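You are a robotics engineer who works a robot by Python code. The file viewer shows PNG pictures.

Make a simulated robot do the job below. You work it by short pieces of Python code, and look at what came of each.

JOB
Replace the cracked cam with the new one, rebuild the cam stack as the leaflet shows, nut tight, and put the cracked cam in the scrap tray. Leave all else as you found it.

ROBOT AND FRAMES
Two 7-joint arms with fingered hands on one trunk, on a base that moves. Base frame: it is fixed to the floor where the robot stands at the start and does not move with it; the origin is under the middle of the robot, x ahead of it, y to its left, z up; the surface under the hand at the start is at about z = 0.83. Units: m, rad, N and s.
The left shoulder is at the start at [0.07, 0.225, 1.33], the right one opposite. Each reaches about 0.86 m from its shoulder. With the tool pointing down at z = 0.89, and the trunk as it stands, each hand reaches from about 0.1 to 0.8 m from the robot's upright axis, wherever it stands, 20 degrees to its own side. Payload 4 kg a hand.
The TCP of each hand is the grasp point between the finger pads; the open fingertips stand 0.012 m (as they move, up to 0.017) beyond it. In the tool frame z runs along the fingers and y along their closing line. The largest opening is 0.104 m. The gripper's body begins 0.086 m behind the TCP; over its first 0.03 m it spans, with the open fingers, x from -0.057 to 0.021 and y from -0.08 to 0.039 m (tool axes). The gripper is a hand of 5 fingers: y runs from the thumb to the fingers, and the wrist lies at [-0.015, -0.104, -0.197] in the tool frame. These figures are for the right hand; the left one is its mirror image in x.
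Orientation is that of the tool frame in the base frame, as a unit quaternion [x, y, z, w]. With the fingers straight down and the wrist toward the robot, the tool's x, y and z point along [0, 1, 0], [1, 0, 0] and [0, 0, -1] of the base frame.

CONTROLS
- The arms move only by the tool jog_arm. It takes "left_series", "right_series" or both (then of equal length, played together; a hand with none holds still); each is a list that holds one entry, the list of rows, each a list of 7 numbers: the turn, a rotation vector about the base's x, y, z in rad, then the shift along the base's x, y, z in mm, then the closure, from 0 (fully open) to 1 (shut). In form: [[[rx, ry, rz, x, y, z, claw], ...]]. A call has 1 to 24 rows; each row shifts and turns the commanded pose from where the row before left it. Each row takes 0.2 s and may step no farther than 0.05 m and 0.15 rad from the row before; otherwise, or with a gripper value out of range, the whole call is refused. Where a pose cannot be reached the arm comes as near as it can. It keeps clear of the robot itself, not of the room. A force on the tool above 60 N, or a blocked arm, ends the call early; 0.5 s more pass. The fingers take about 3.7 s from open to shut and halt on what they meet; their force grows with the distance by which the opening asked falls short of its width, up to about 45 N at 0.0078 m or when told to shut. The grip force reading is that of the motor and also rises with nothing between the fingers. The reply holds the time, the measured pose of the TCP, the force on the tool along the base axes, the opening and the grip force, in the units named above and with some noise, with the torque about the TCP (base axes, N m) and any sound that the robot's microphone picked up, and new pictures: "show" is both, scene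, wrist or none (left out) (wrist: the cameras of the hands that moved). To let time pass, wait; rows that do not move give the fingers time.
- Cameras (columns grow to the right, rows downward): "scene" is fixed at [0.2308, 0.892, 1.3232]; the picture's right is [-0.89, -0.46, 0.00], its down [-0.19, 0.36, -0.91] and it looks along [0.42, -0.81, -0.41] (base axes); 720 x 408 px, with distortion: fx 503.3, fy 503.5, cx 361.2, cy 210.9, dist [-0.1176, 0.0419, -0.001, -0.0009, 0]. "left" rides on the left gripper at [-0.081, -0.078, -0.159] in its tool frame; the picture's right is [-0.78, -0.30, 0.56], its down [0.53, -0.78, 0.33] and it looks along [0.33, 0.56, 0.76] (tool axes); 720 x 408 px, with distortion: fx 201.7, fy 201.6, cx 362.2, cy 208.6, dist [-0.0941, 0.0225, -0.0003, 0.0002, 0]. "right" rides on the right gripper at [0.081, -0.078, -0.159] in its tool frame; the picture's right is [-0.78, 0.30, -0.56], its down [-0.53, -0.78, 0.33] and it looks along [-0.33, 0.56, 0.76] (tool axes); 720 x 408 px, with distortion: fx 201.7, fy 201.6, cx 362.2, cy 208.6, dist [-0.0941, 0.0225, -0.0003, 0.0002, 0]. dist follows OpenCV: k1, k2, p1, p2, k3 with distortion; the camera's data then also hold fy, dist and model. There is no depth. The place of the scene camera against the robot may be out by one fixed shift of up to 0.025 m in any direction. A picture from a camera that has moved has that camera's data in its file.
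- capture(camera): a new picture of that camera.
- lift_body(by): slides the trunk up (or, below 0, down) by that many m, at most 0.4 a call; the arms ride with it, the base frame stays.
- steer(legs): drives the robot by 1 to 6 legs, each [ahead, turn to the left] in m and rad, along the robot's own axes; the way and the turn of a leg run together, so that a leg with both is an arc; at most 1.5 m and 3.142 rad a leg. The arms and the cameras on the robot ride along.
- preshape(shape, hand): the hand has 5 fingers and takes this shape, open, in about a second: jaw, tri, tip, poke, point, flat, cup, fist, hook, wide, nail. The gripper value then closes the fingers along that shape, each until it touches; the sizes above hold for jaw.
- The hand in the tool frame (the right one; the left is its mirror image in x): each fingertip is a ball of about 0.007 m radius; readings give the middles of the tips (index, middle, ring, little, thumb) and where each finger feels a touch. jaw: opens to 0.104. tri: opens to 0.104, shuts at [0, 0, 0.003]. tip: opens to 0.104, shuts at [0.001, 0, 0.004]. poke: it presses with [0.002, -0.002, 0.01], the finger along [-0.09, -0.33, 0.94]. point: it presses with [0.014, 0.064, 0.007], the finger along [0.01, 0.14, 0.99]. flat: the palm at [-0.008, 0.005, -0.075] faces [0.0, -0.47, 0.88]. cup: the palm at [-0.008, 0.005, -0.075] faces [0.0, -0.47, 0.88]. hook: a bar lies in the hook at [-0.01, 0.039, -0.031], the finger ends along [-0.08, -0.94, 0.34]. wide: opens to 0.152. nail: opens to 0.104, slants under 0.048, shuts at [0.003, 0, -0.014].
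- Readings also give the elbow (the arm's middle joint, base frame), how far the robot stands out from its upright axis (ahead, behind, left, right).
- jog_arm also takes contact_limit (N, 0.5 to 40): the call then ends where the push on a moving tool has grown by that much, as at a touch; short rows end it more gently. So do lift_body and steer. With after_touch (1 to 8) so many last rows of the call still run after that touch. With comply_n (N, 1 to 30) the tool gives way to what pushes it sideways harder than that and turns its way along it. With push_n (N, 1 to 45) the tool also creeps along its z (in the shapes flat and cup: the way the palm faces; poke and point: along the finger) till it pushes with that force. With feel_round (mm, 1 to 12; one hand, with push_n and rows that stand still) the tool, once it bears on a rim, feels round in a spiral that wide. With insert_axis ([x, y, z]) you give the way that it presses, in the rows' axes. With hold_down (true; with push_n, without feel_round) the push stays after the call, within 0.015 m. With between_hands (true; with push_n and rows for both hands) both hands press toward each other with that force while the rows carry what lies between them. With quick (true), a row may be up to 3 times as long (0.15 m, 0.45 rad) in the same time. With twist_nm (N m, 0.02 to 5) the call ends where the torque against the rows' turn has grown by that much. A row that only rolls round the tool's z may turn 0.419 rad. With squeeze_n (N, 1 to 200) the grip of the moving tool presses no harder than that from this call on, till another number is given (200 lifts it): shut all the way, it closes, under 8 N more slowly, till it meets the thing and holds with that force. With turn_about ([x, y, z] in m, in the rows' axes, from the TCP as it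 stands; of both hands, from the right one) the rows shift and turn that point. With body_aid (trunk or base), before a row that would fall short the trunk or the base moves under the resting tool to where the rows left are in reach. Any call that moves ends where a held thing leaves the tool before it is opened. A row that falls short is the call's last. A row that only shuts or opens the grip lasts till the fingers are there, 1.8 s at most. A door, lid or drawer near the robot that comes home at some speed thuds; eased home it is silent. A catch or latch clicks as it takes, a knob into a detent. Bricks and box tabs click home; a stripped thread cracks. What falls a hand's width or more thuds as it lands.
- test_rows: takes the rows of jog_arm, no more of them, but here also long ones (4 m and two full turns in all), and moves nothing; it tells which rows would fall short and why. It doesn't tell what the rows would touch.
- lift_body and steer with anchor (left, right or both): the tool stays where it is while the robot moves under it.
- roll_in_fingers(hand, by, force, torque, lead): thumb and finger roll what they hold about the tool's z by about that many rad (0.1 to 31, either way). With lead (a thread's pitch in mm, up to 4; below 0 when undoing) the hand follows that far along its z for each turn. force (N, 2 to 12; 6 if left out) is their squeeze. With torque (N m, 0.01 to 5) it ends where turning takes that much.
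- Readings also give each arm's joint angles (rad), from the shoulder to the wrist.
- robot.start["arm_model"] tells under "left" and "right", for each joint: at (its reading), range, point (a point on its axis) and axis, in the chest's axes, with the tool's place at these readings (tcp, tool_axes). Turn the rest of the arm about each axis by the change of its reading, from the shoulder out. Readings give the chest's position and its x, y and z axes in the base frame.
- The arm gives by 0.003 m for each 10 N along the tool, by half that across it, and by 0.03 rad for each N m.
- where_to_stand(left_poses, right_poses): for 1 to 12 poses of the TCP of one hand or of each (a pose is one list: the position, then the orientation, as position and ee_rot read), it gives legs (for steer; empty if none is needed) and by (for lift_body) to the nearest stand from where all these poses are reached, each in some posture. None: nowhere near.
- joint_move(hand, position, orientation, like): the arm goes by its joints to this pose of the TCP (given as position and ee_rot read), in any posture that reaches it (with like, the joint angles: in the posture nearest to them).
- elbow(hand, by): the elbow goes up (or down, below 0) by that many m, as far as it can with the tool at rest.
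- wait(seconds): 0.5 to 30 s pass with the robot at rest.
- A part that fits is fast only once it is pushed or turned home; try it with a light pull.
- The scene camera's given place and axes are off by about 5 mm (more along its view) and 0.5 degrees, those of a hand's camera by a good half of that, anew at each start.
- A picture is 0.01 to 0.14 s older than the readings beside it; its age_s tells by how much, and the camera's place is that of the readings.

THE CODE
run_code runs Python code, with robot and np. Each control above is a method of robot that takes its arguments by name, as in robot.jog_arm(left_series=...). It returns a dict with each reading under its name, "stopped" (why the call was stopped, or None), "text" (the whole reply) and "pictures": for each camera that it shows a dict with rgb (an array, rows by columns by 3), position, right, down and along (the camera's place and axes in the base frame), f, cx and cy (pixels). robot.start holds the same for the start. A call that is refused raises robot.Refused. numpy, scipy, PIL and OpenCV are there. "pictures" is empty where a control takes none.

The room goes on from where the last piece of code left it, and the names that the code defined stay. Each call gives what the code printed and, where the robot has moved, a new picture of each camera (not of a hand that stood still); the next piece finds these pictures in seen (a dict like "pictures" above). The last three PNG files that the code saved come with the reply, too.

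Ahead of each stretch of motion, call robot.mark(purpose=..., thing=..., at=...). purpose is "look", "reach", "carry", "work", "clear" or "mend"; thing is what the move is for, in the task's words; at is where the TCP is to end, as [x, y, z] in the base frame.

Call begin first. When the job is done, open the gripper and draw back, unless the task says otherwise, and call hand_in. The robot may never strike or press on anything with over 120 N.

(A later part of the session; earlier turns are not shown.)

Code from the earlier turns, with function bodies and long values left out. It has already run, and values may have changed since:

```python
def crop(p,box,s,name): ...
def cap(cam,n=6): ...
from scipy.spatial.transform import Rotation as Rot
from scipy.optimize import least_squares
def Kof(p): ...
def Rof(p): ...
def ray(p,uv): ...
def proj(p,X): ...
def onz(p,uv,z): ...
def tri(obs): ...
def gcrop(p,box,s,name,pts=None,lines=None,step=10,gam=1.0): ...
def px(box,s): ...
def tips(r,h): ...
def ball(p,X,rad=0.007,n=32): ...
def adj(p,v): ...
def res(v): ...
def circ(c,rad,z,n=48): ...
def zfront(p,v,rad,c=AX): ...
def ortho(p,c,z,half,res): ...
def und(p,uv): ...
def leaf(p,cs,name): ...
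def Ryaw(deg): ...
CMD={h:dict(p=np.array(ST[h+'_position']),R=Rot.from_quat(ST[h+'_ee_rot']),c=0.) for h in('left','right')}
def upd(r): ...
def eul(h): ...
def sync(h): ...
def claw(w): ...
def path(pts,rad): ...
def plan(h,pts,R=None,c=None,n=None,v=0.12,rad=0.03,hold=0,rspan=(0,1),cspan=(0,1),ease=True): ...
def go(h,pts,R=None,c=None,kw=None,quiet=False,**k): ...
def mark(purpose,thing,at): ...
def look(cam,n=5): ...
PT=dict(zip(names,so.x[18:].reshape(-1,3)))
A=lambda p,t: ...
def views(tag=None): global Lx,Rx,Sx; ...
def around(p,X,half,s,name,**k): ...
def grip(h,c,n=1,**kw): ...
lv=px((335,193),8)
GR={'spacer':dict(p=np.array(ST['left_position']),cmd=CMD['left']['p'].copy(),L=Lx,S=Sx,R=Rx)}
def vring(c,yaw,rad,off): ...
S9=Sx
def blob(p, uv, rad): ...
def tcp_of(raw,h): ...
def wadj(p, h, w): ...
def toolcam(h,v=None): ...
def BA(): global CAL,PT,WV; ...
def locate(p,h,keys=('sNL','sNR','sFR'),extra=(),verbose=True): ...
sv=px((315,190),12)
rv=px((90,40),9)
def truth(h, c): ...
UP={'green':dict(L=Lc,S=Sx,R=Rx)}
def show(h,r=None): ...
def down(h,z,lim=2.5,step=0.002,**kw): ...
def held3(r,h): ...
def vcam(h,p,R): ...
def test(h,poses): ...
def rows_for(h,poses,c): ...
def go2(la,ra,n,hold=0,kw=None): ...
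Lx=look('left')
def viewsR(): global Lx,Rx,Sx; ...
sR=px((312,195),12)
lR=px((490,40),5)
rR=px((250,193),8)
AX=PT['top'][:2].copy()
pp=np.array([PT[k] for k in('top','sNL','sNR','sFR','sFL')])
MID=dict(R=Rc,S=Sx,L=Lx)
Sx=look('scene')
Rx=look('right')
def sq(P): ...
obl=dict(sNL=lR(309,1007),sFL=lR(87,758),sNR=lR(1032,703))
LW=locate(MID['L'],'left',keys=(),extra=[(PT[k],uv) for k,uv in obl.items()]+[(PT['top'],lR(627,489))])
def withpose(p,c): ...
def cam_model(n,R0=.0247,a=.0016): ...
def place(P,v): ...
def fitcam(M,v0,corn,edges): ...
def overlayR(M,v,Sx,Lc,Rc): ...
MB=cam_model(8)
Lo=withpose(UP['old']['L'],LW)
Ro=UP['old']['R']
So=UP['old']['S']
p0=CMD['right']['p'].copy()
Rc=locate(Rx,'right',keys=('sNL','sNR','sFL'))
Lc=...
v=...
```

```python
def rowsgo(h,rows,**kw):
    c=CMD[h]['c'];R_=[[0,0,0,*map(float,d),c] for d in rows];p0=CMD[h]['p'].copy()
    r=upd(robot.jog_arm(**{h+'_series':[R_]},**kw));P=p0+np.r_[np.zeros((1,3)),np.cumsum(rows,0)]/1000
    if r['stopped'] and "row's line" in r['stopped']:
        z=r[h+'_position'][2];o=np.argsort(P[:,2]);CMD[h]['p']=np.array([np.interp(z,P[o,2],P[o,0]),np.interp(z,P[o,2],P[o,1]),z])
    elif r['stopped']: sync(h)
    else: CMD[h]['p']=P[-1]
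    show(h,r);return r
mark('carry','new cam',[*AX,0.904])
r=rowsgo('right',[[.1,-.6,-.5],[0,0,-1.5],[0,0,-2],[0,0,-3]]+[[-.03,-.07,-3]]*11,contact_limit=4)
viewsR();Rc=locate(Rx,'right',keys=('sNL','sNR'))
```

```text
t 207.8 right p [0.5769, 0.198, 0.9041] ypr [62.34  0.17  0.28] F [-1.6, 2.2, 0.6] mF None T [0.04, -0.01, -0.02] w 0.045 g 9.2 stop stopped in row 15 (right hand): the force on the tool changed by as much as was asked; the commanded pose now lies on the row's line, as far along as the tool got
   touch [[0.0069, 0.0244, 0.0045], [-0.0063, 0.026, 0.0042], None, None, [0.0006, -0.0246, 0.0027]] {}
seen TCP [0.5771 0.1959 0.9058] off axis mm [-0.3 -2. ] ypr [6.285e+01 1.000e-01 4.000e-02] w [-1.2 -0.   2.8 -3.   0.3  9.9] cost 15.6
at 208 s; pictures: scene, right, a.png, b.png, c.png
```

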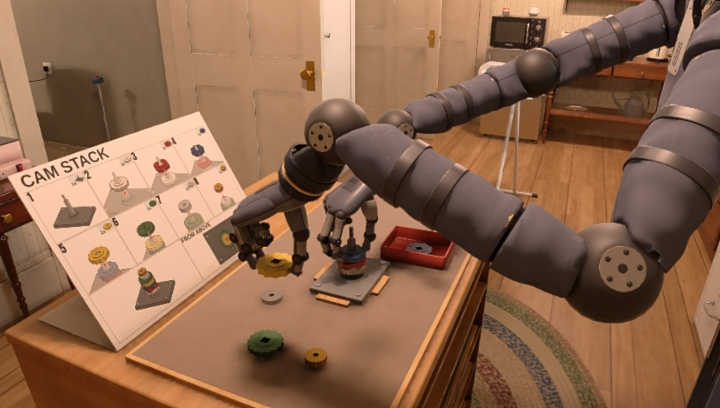

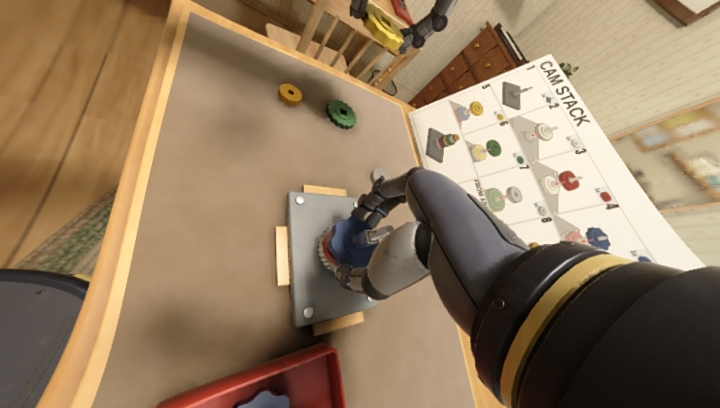

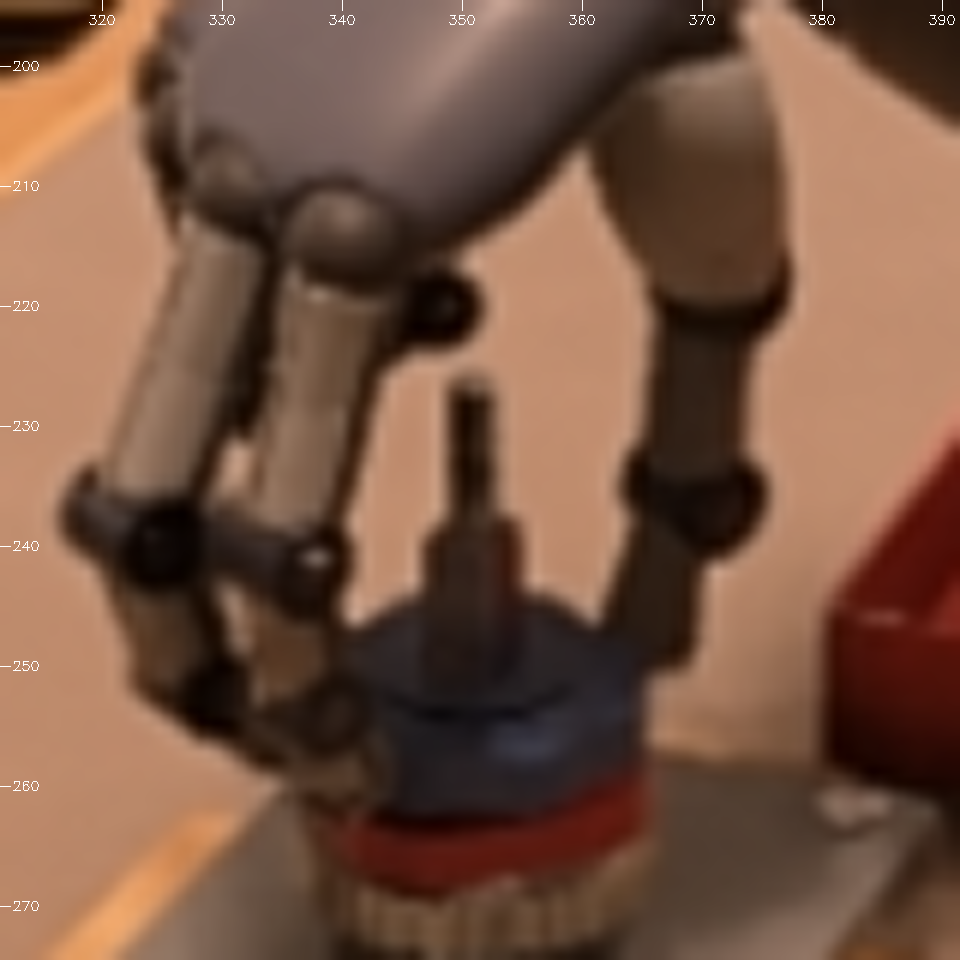

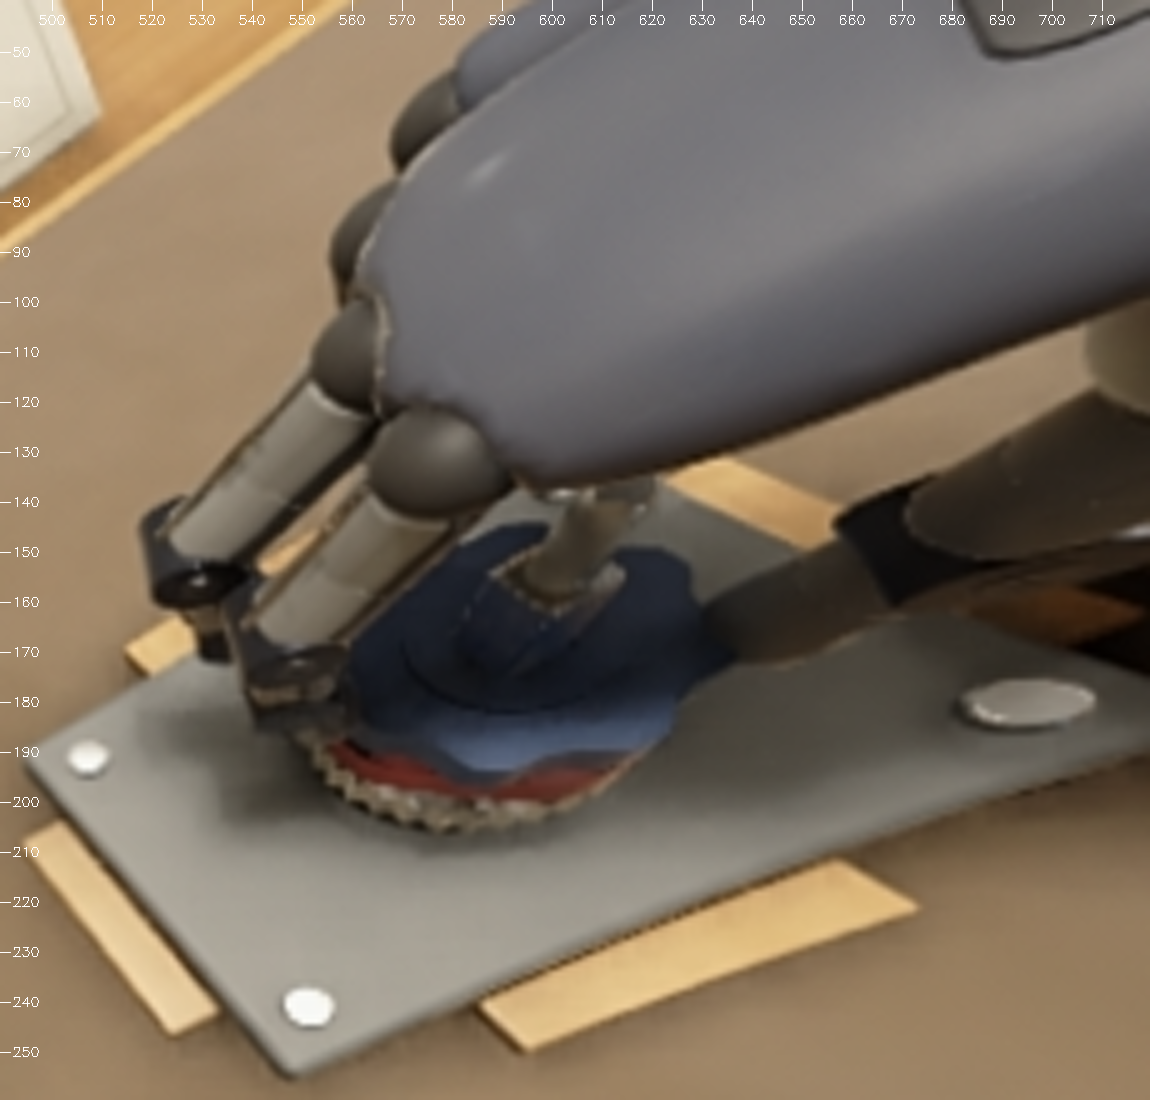

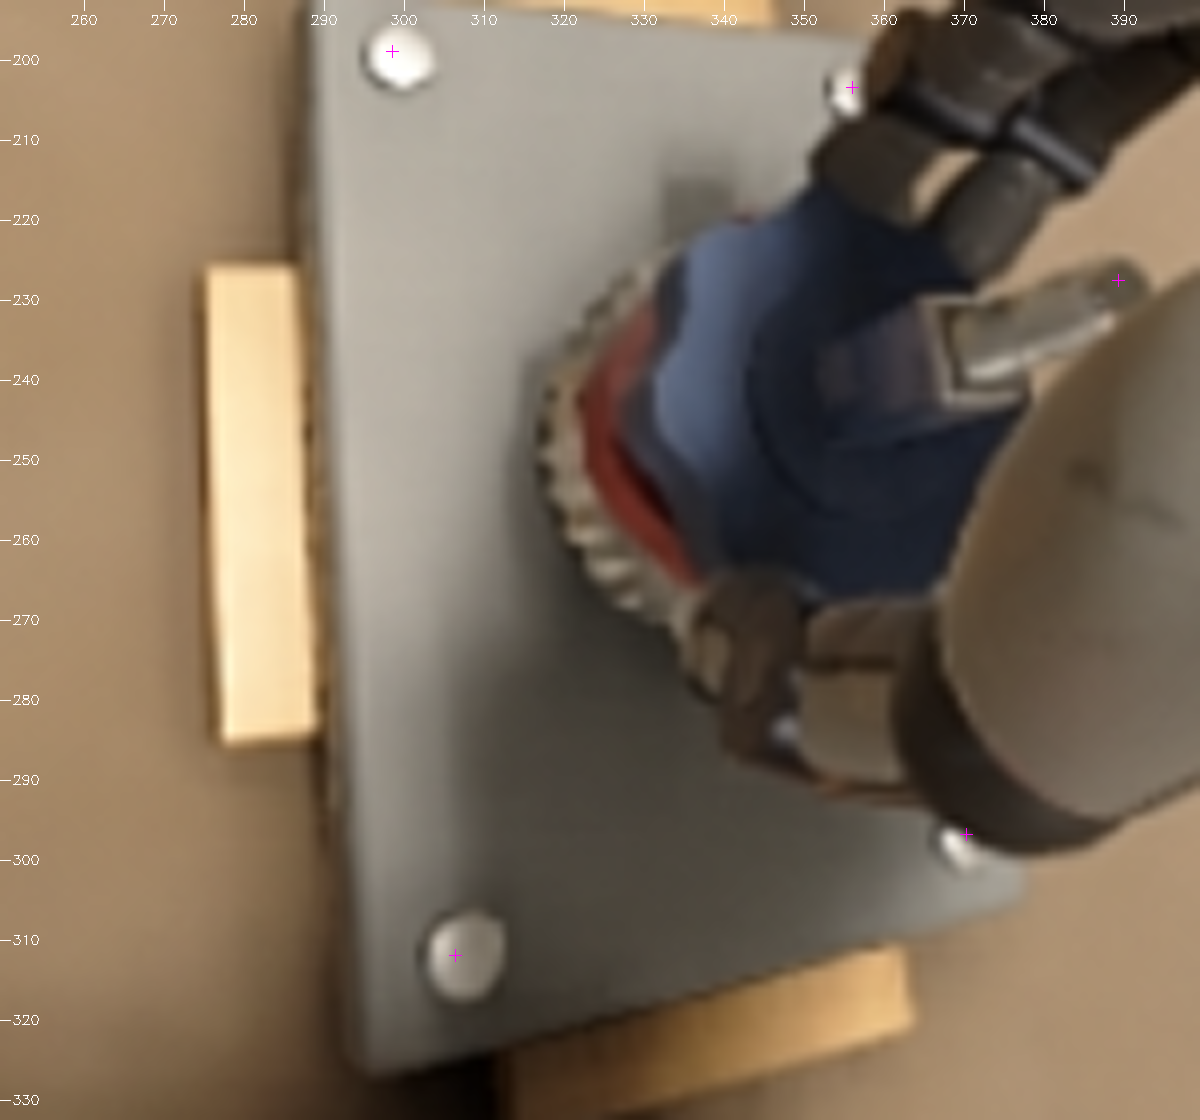

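```python
WR=[0.50,-0.10,1.03]
c=vcam('right',WR,Ryaw(5));print(np.round(proj(c,[[*AX,z] for z in(.89,.93,.95,.98)])).tolist())
mark('clear','new cam',WR)
r=grip('right',claw(0.066))
p0=CMD['right']['p'].copy()
r=go('right',[[p0[0],p0[1],1.03],WR],Ryaw(5),rad=.06,n=17,rspan=(.2,1))
assert not r['stopped']
mark('carry','yellow cam',[*AX,0.913])
r=go('left',[[AX[0]+.0005,AX[1],0.995],[AX[0]+.0005,AX[1],0.967]],rad=.025,n=11,hold=2)
def views():
    global Sx,Lx,Rx,rv
    Sx=look('scene');Lx=look('left');Rx=look('right')
    gcrop(Sx,(315,190,390,275),12,'a.png')
    gcrop(Lx,(335,193,485,317),8,'b.png',pts=pp)
    rv=around(Rx,[*AX,.915],75,8,'c.png',pts=pp)
views();Lc=locate(Lx,'left')
```

```text
[[165.0, 98.0], [158.0, 73.0], [153.0, 58.0], [144.0, 30.0]]
t 209.3 right p [0.5781, 0.1964, 0.9033] ypr [62.34  0.2   0.17] F [-0.2, -0.1, -0.4] mF [-0.12, 0.76, 0.63] T [0.0, 0.02, 0.01] w 0.0648 g 0.0 stop None
   touch None {}
t 213.2 right p [0.5015, -0.1016, 1.0285] ypr [5.27 0.09 0.24] F [0.2, -0.3, 0.1] mF None T [-0.03, 0.01, 0.03] w 0.0651 g 0.0 stop None
   touch None {}
t 215.9 left p [0.5776, 0.2008, 0.9667] ypr [ 3.81 -0.08  0.08] F [-0.5, -0.2, 0.8] mF [0.14, -0.1, -0.11] T [0.0, 0.0, -0.01] w 0.0458 g 7.9 stop None
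   touch [[-0.0074, 0.0245, 0.0035], [0.008, 0.024, 0.0024], None, None, [-0.0006, -0.0271, 0.0023]] {}
seen TCP [0.5778 0.1992 0.9674] off axis mm [0.4 1.3] ypr [ 3.86 -0.23  0.06] w [ 0.1  0.9 -1.2 -0.3 -1.1 -0.8] cost 3.4
at 216 s; pictures: scene, right, left, a.png, b.png, c.png
```

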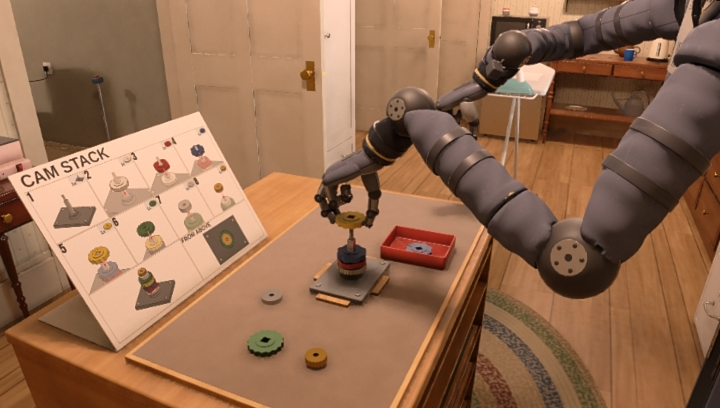

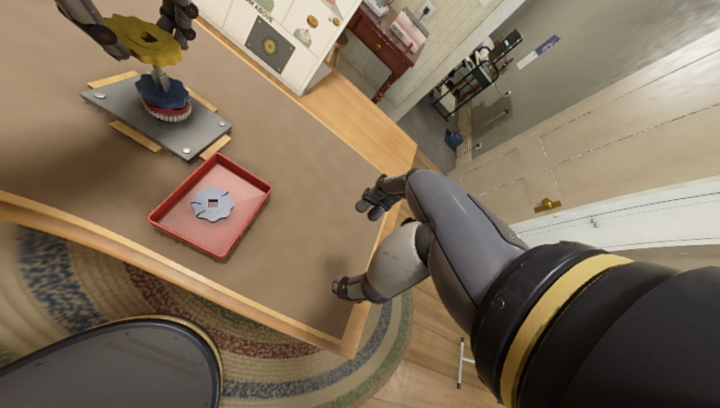

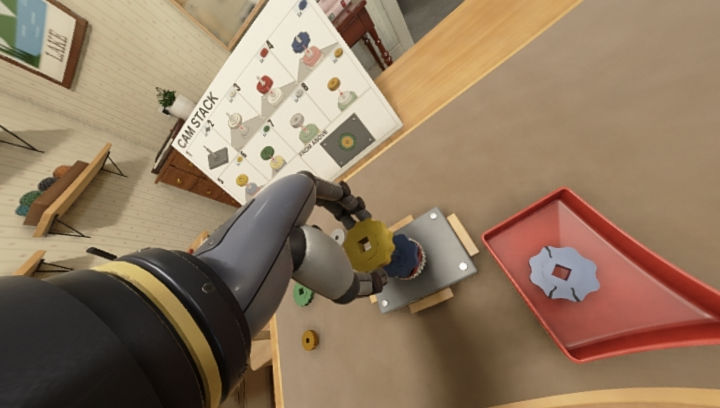

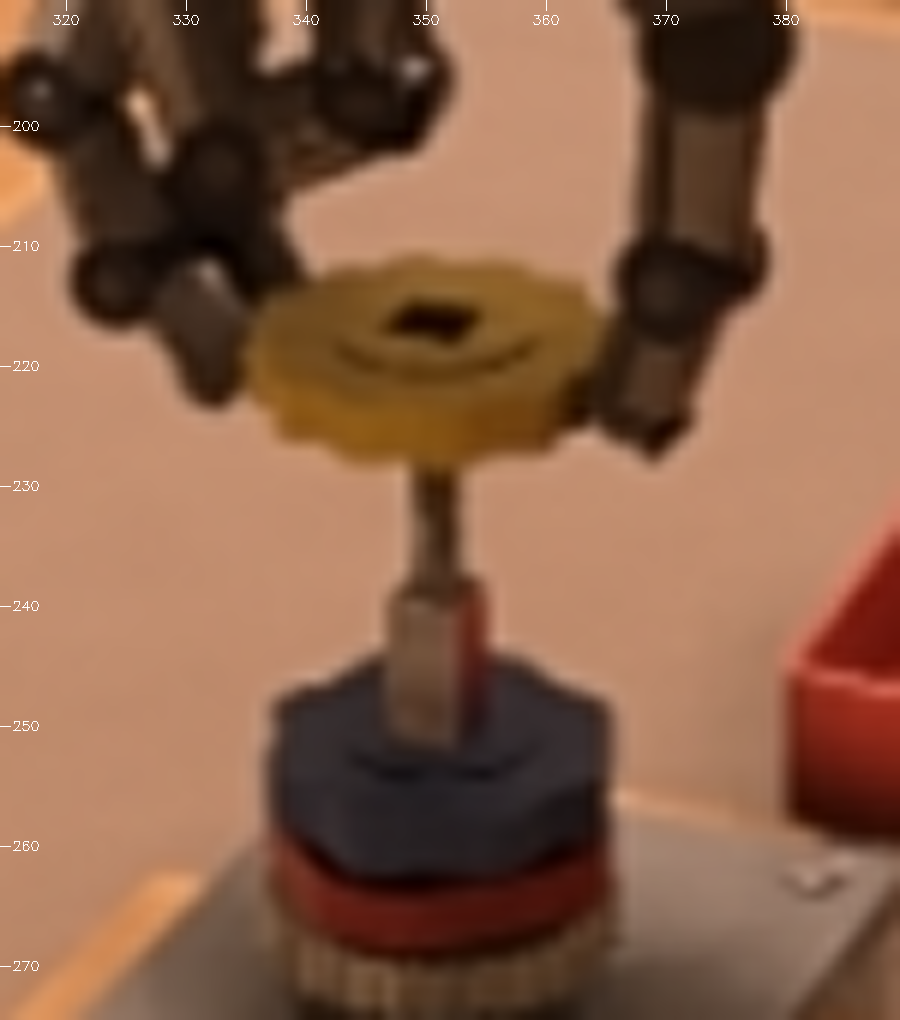

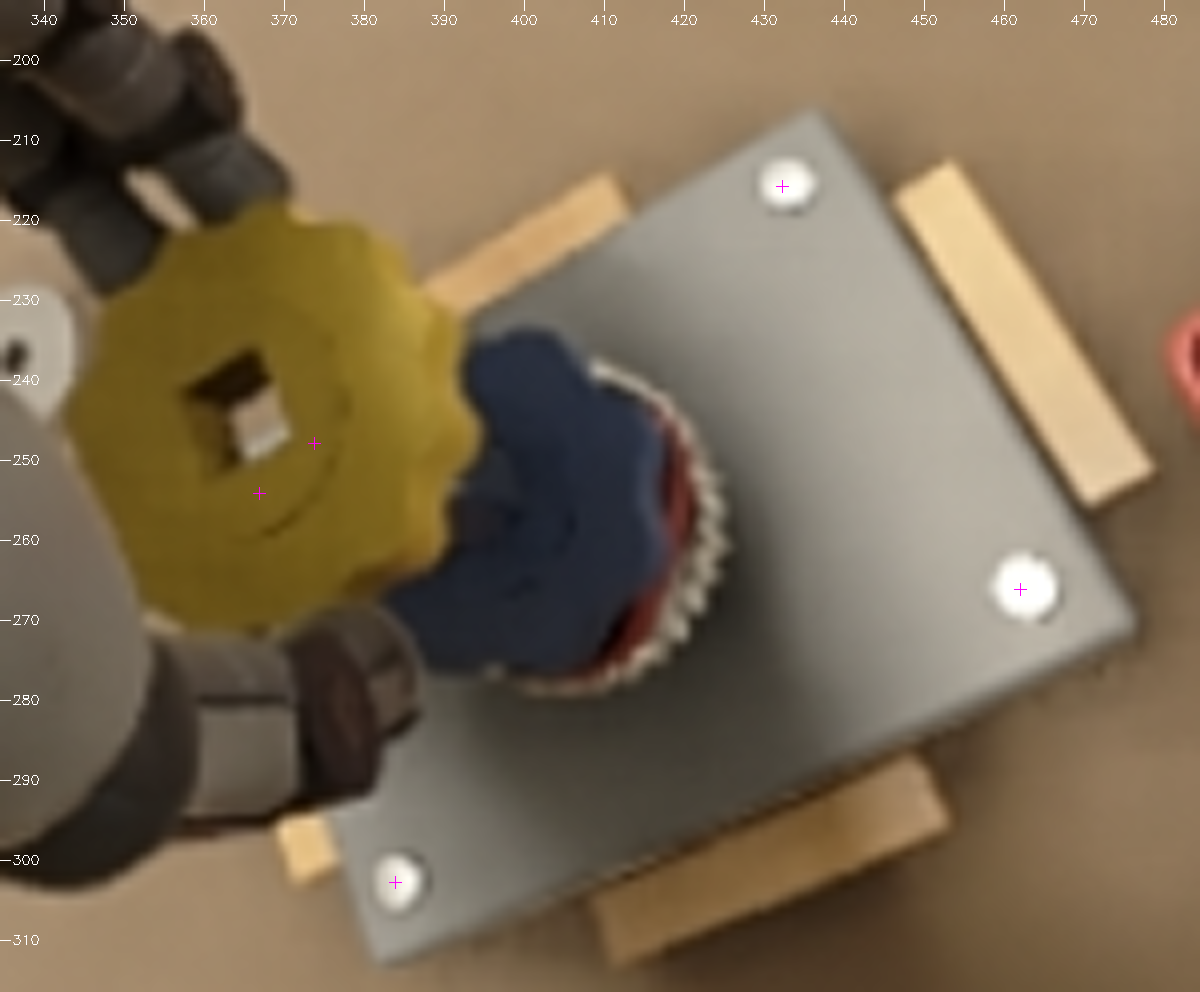

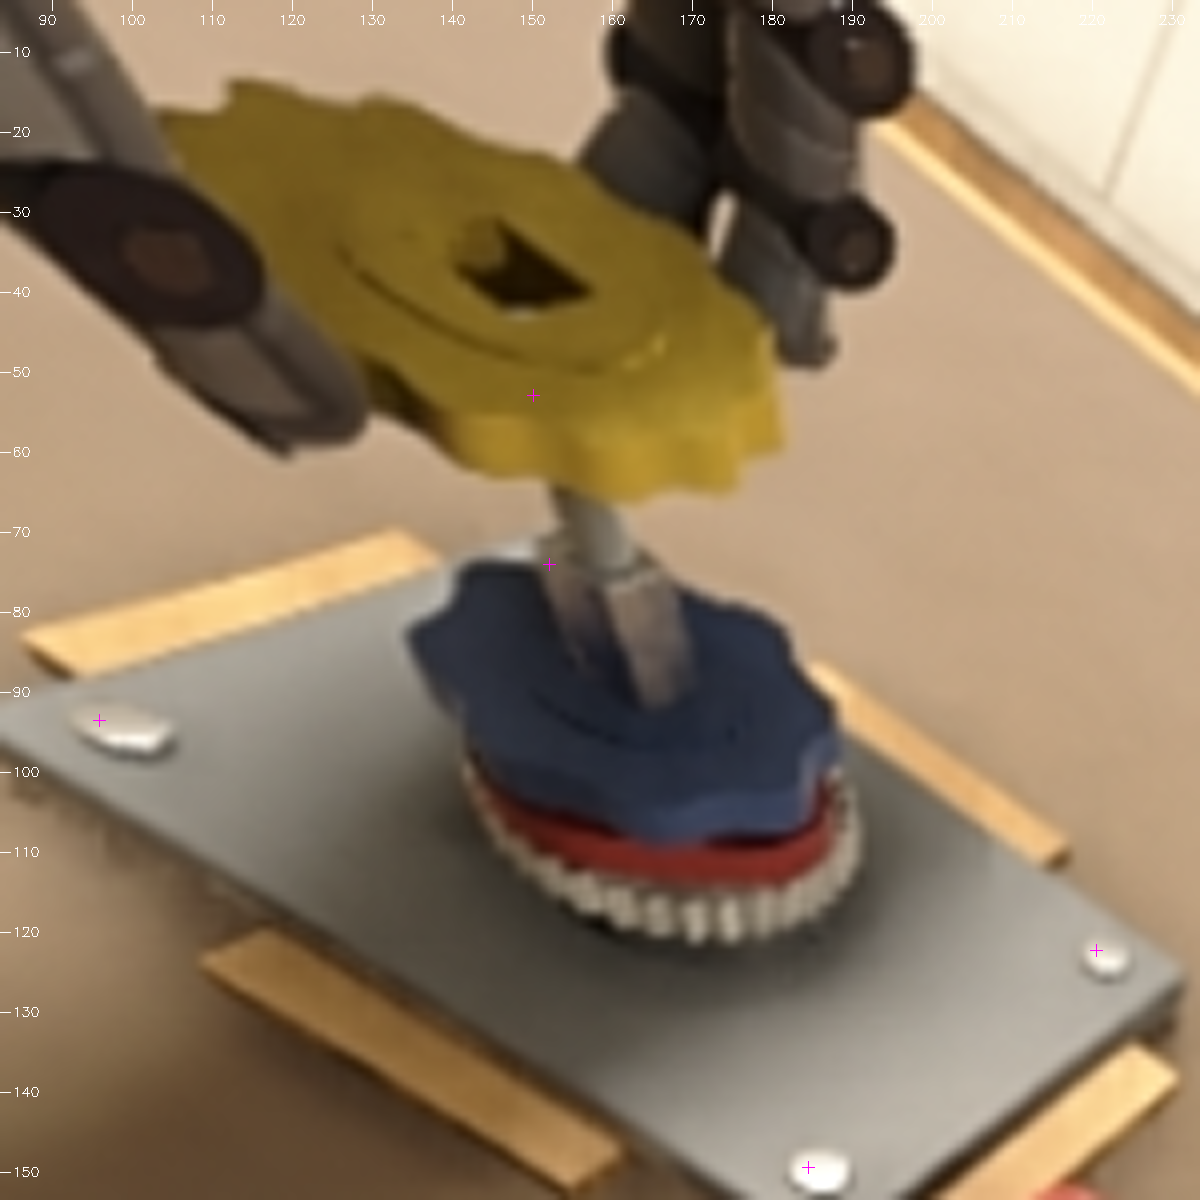

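```python
RW=locate(Rx,'right',keys=(),extra=[(PT[k],uv) for k,uv in dict(sNL=rv(123,729),sNR=rv(820,1171),sFR=rv(1106,957)).items()])
Rc=withpose(Rx,RW)
MY=cam_model(12,.025,.0013);MG=cam_model(16,.0252,.0011)
g=locate(GR['yellow']['L'],'left');g2=locate(UP['yellow']['L'],'left');g3=locate(GR['green']['L'],'left');g4=locate(UP['green']['L'],'left')
v=fitcam(MY,[*AX,.970,3.5,0,0],[(Lc,'ht',lv(*u),.4) for u in[(256,346),(293,432),(210,482),(181,392)]]+[(Rc,'ht',rv(*u),.6) for u in[(497,217),(593,292),(515,314)]]+[(Sx,'c',sv(432,321),.2)],
 [(Sx,'top',sv(*u),.3) for u in[(420,256),(510,266)]]+[(Sx,'bot',sv(*u),.3) for u in[(355,464),(445,467),(535,455)]]+[(Rc,'top',rv(*u),.6) for u in[(245,78),(385,95)]]+[(Rc,'hub',rv(*u),.5) for u in[(450,330),(580,368)]])
```

```text
seen TCP [ 0.5001 -0.1031  1.0288] off axis mm [ -77.3 -301. ] ypr [5.43 0.05 0.19] w [-0.6  1.3  0.5  0.8 -0.9  1.8] cost 1.6
seen TCP [0.5778 0.1987 0.9123] off axis mm [0.4 0.8] ypr [ 4.01 -0.26 -0.01] w [ 0.3 -0.5 -0.9 -0.6 -1.  -0. ] cost 1.1
seen TCP [0.5764 0.1982 0.9698] off axis mm [-1.   0.3] ypr [ 3.87 -0.17 -0.  ] w [-0.5 -0.5 -0.7  0.2  0.3  0.3] cost 0.5
seen TCP [0.5772 0.1981 0.9239] off axis mm [-0.2  0.2] ypr [ 3.95 -0.21 -0.01] w [ 1.2  0.8 -2.1 -0.8 -1.5  0.1] cost 3.2
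seen TCP [0.5762 0.1976 0.9706] off axis mm [-1.3 -0.3] ypr [ 3.92 -0.26  0.07] w [ 0.2 -1.4  0.6 -0.3 -0.3 -0.3] cost 0.8
top [0.5772 0.198  0.9704] off [-0.2  0.1] bottom off [-0.1  0.3] ypr [ 4.4 -0.8  0.9] sd [0.2 0.2 0.2 1.1 1.  0.5] cost 5.6
at 216 s; pictures: none, as the robot has not moved
```

```python
INH=Lc['Rt'].T@(place([0,0,-.012],v)-Lc['tcp']);print(INH)
def botoff(Lc):
    b=Lc['tcp']+Lc['Rt']@INH;print('bottom off',np.round((b[:2]-AX)*1e3,1),'z',round(b[2],4));return b
p0=CMD['left']['p'].copy()
r=go('left',[p0+[-.0004,-.0005,-.0285]],n=7,ease=False,kw=dict(contact_limit=3))
views();Lc=locate(Lx,'left');b=botoff(Lc)
```

```text
[-0.00094473 -0.00059347  0.00896979]
t 217.7 left p [0.5775, 0.1995, 0.9392] ypr [ 3.81 -0.08  0.08] F [-0.4, -0.1, 0.8] mF None T [0.0, 0.01, -0.01] w 0.0458 g 8.5 stop None
   touch [[-0.008, 0.0245, 0.0041], [0.0079, 0.0242, 0.0029], None, None, [-0.0013, -0.0274, 0.0028]] {}
seen TCP [0.5777 0.1984 0.9379] off axis mm [0.3 0.5] ypr [ 3.97 -0.26 -0.08] w [ 0.  -0.7  0.4 -0.6 -0.7 -0.4] cost 0.7
bottom off [-0.2 -0.5] z 0.9289
at 218 s; pictures: scene, left, a.png, b.png, c.png
```

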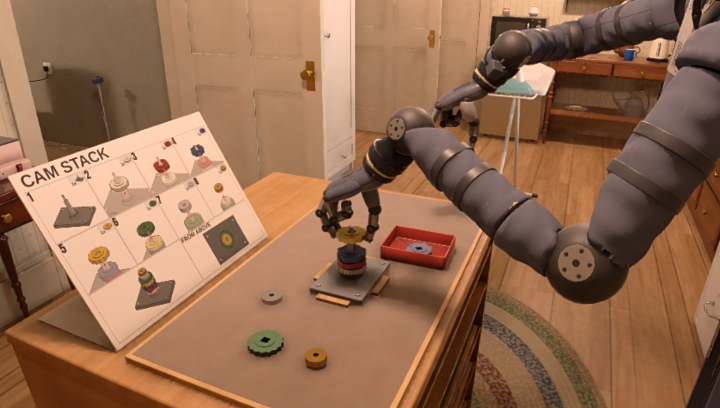

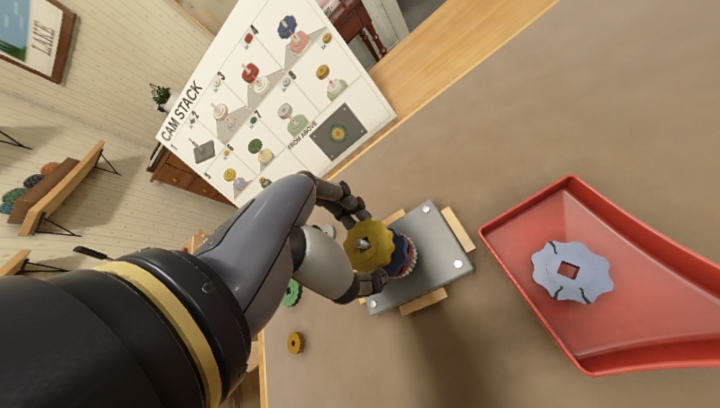

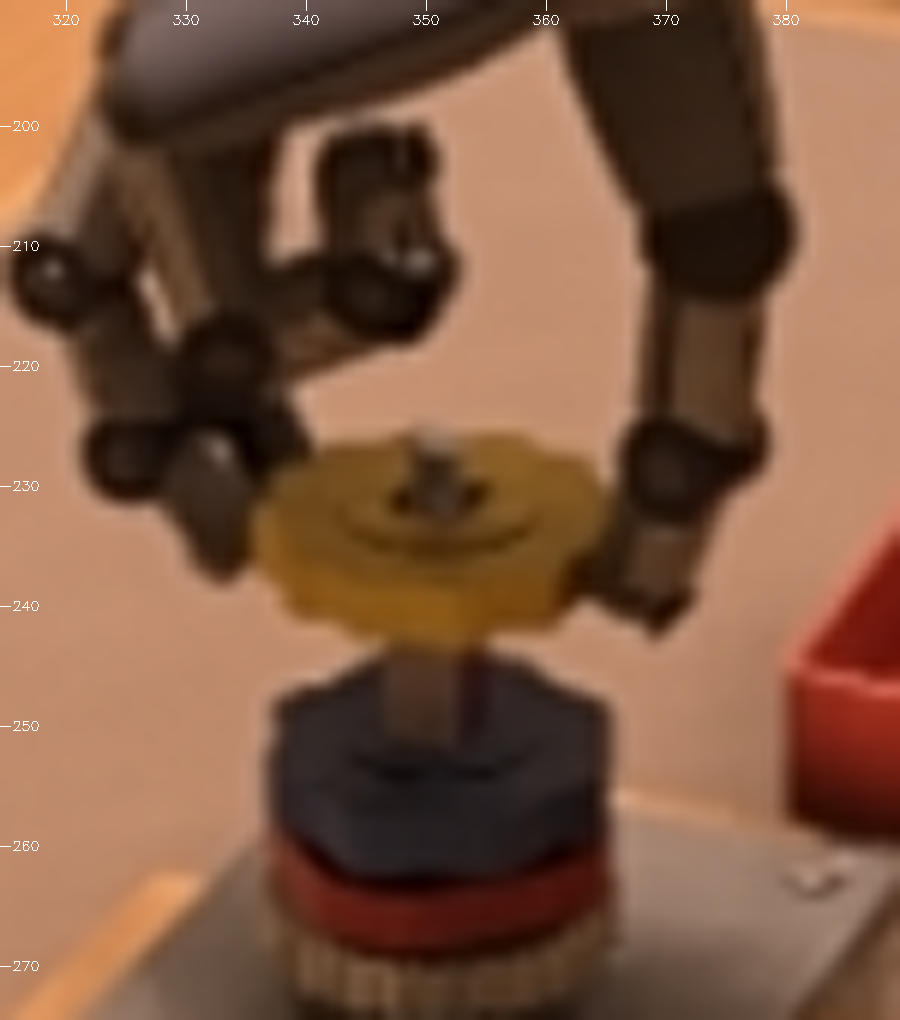

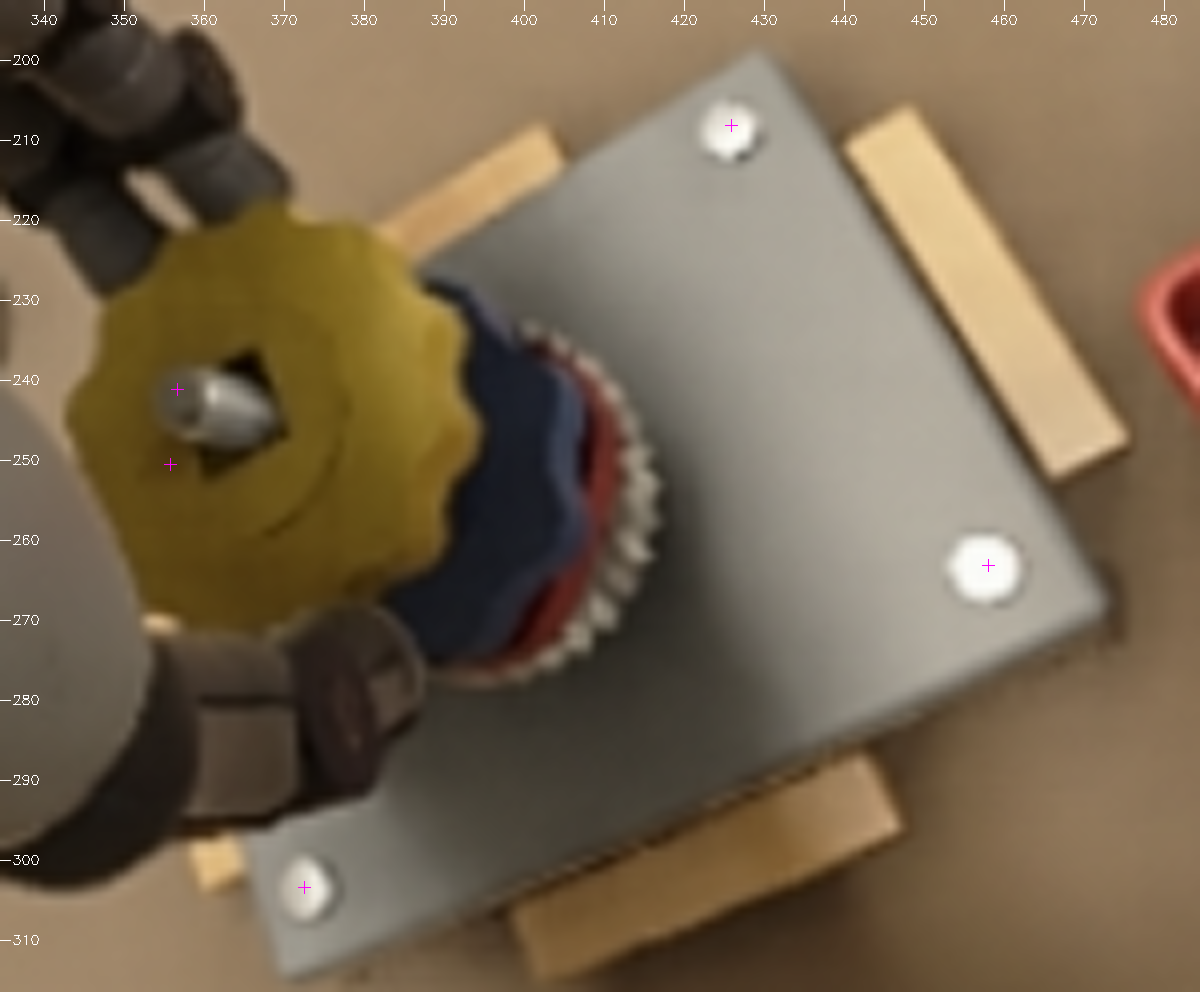

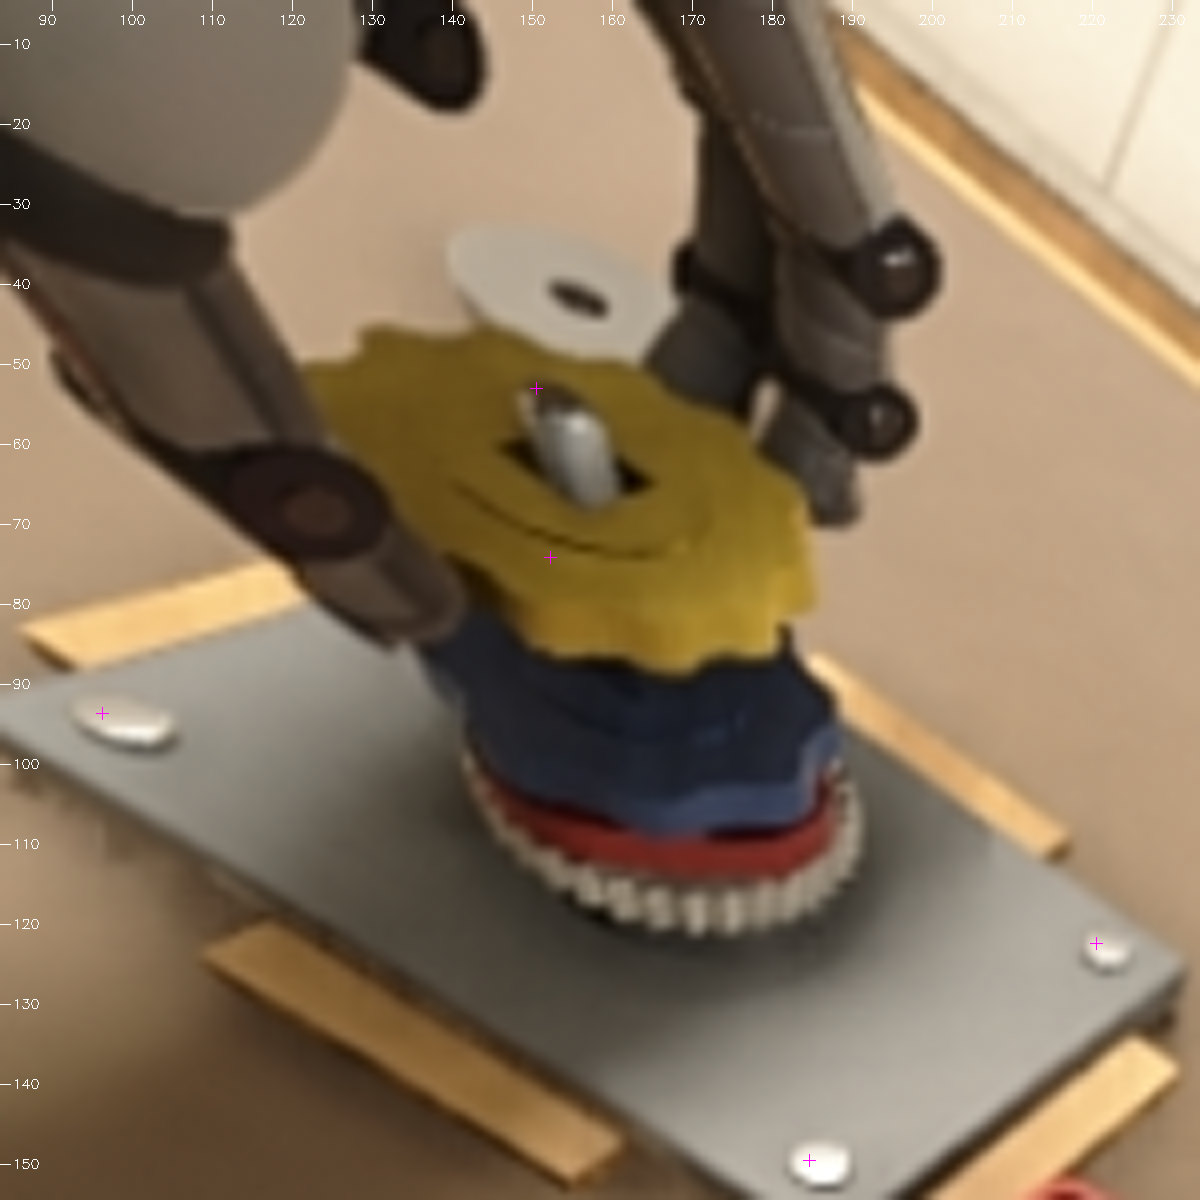

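```python
print('spacer',tri([(withpose(Rx,RW),rv(578,299)),(A(S9,'scene'),(271,294.5)),(g4,lv(18,357))]))
r=rowsgo('left',[[.1,.3,-1],[0,0,-2],[0,0,-2]]+[[0,0,-3]]*8,contact_limit=4)
views();Lc=locate(Lx,'left');b=botoff(Lc)
```

```text
spacer (array([0.67058   , 0.31485435, 0.85139509]), [array([0.31, 0.03]), array([0.03, 0.02]), array([-0.05,  0.18])])
t 220.6 left p [0.5777, 0.2005, 0.9135] ypr [ 3.81 -0.16  0.17] F [0.5, -0.2, 1.6] mF None T [-0.02, 0.01, 0.03] w 0.0459 g 8.4 stop stopped in row 11 (left hand): the force on the tool changed by as much as was asked; the commanded pose now lies on the row's line, as far along as the tool got
   touch [[-0.0081, 0.0244, 0.0036], [0.0078, 0.0249, 0.004], None, None, [0.0005, -0.0272, 0.0028]] {}
seen TCP [0.5776 0.1991 0.912 ] off axis mm [0.2 1.2] ypr [ 3.93 -0.29 -0.09] w [ 0.  -0.2 -1.2 -1.6 -1.9 -0.1] cost 2.9
bottom off [-0.3  0.2] z 0.903
at 221 s; pictures: scene, left, a.png, b.png, c.png
```

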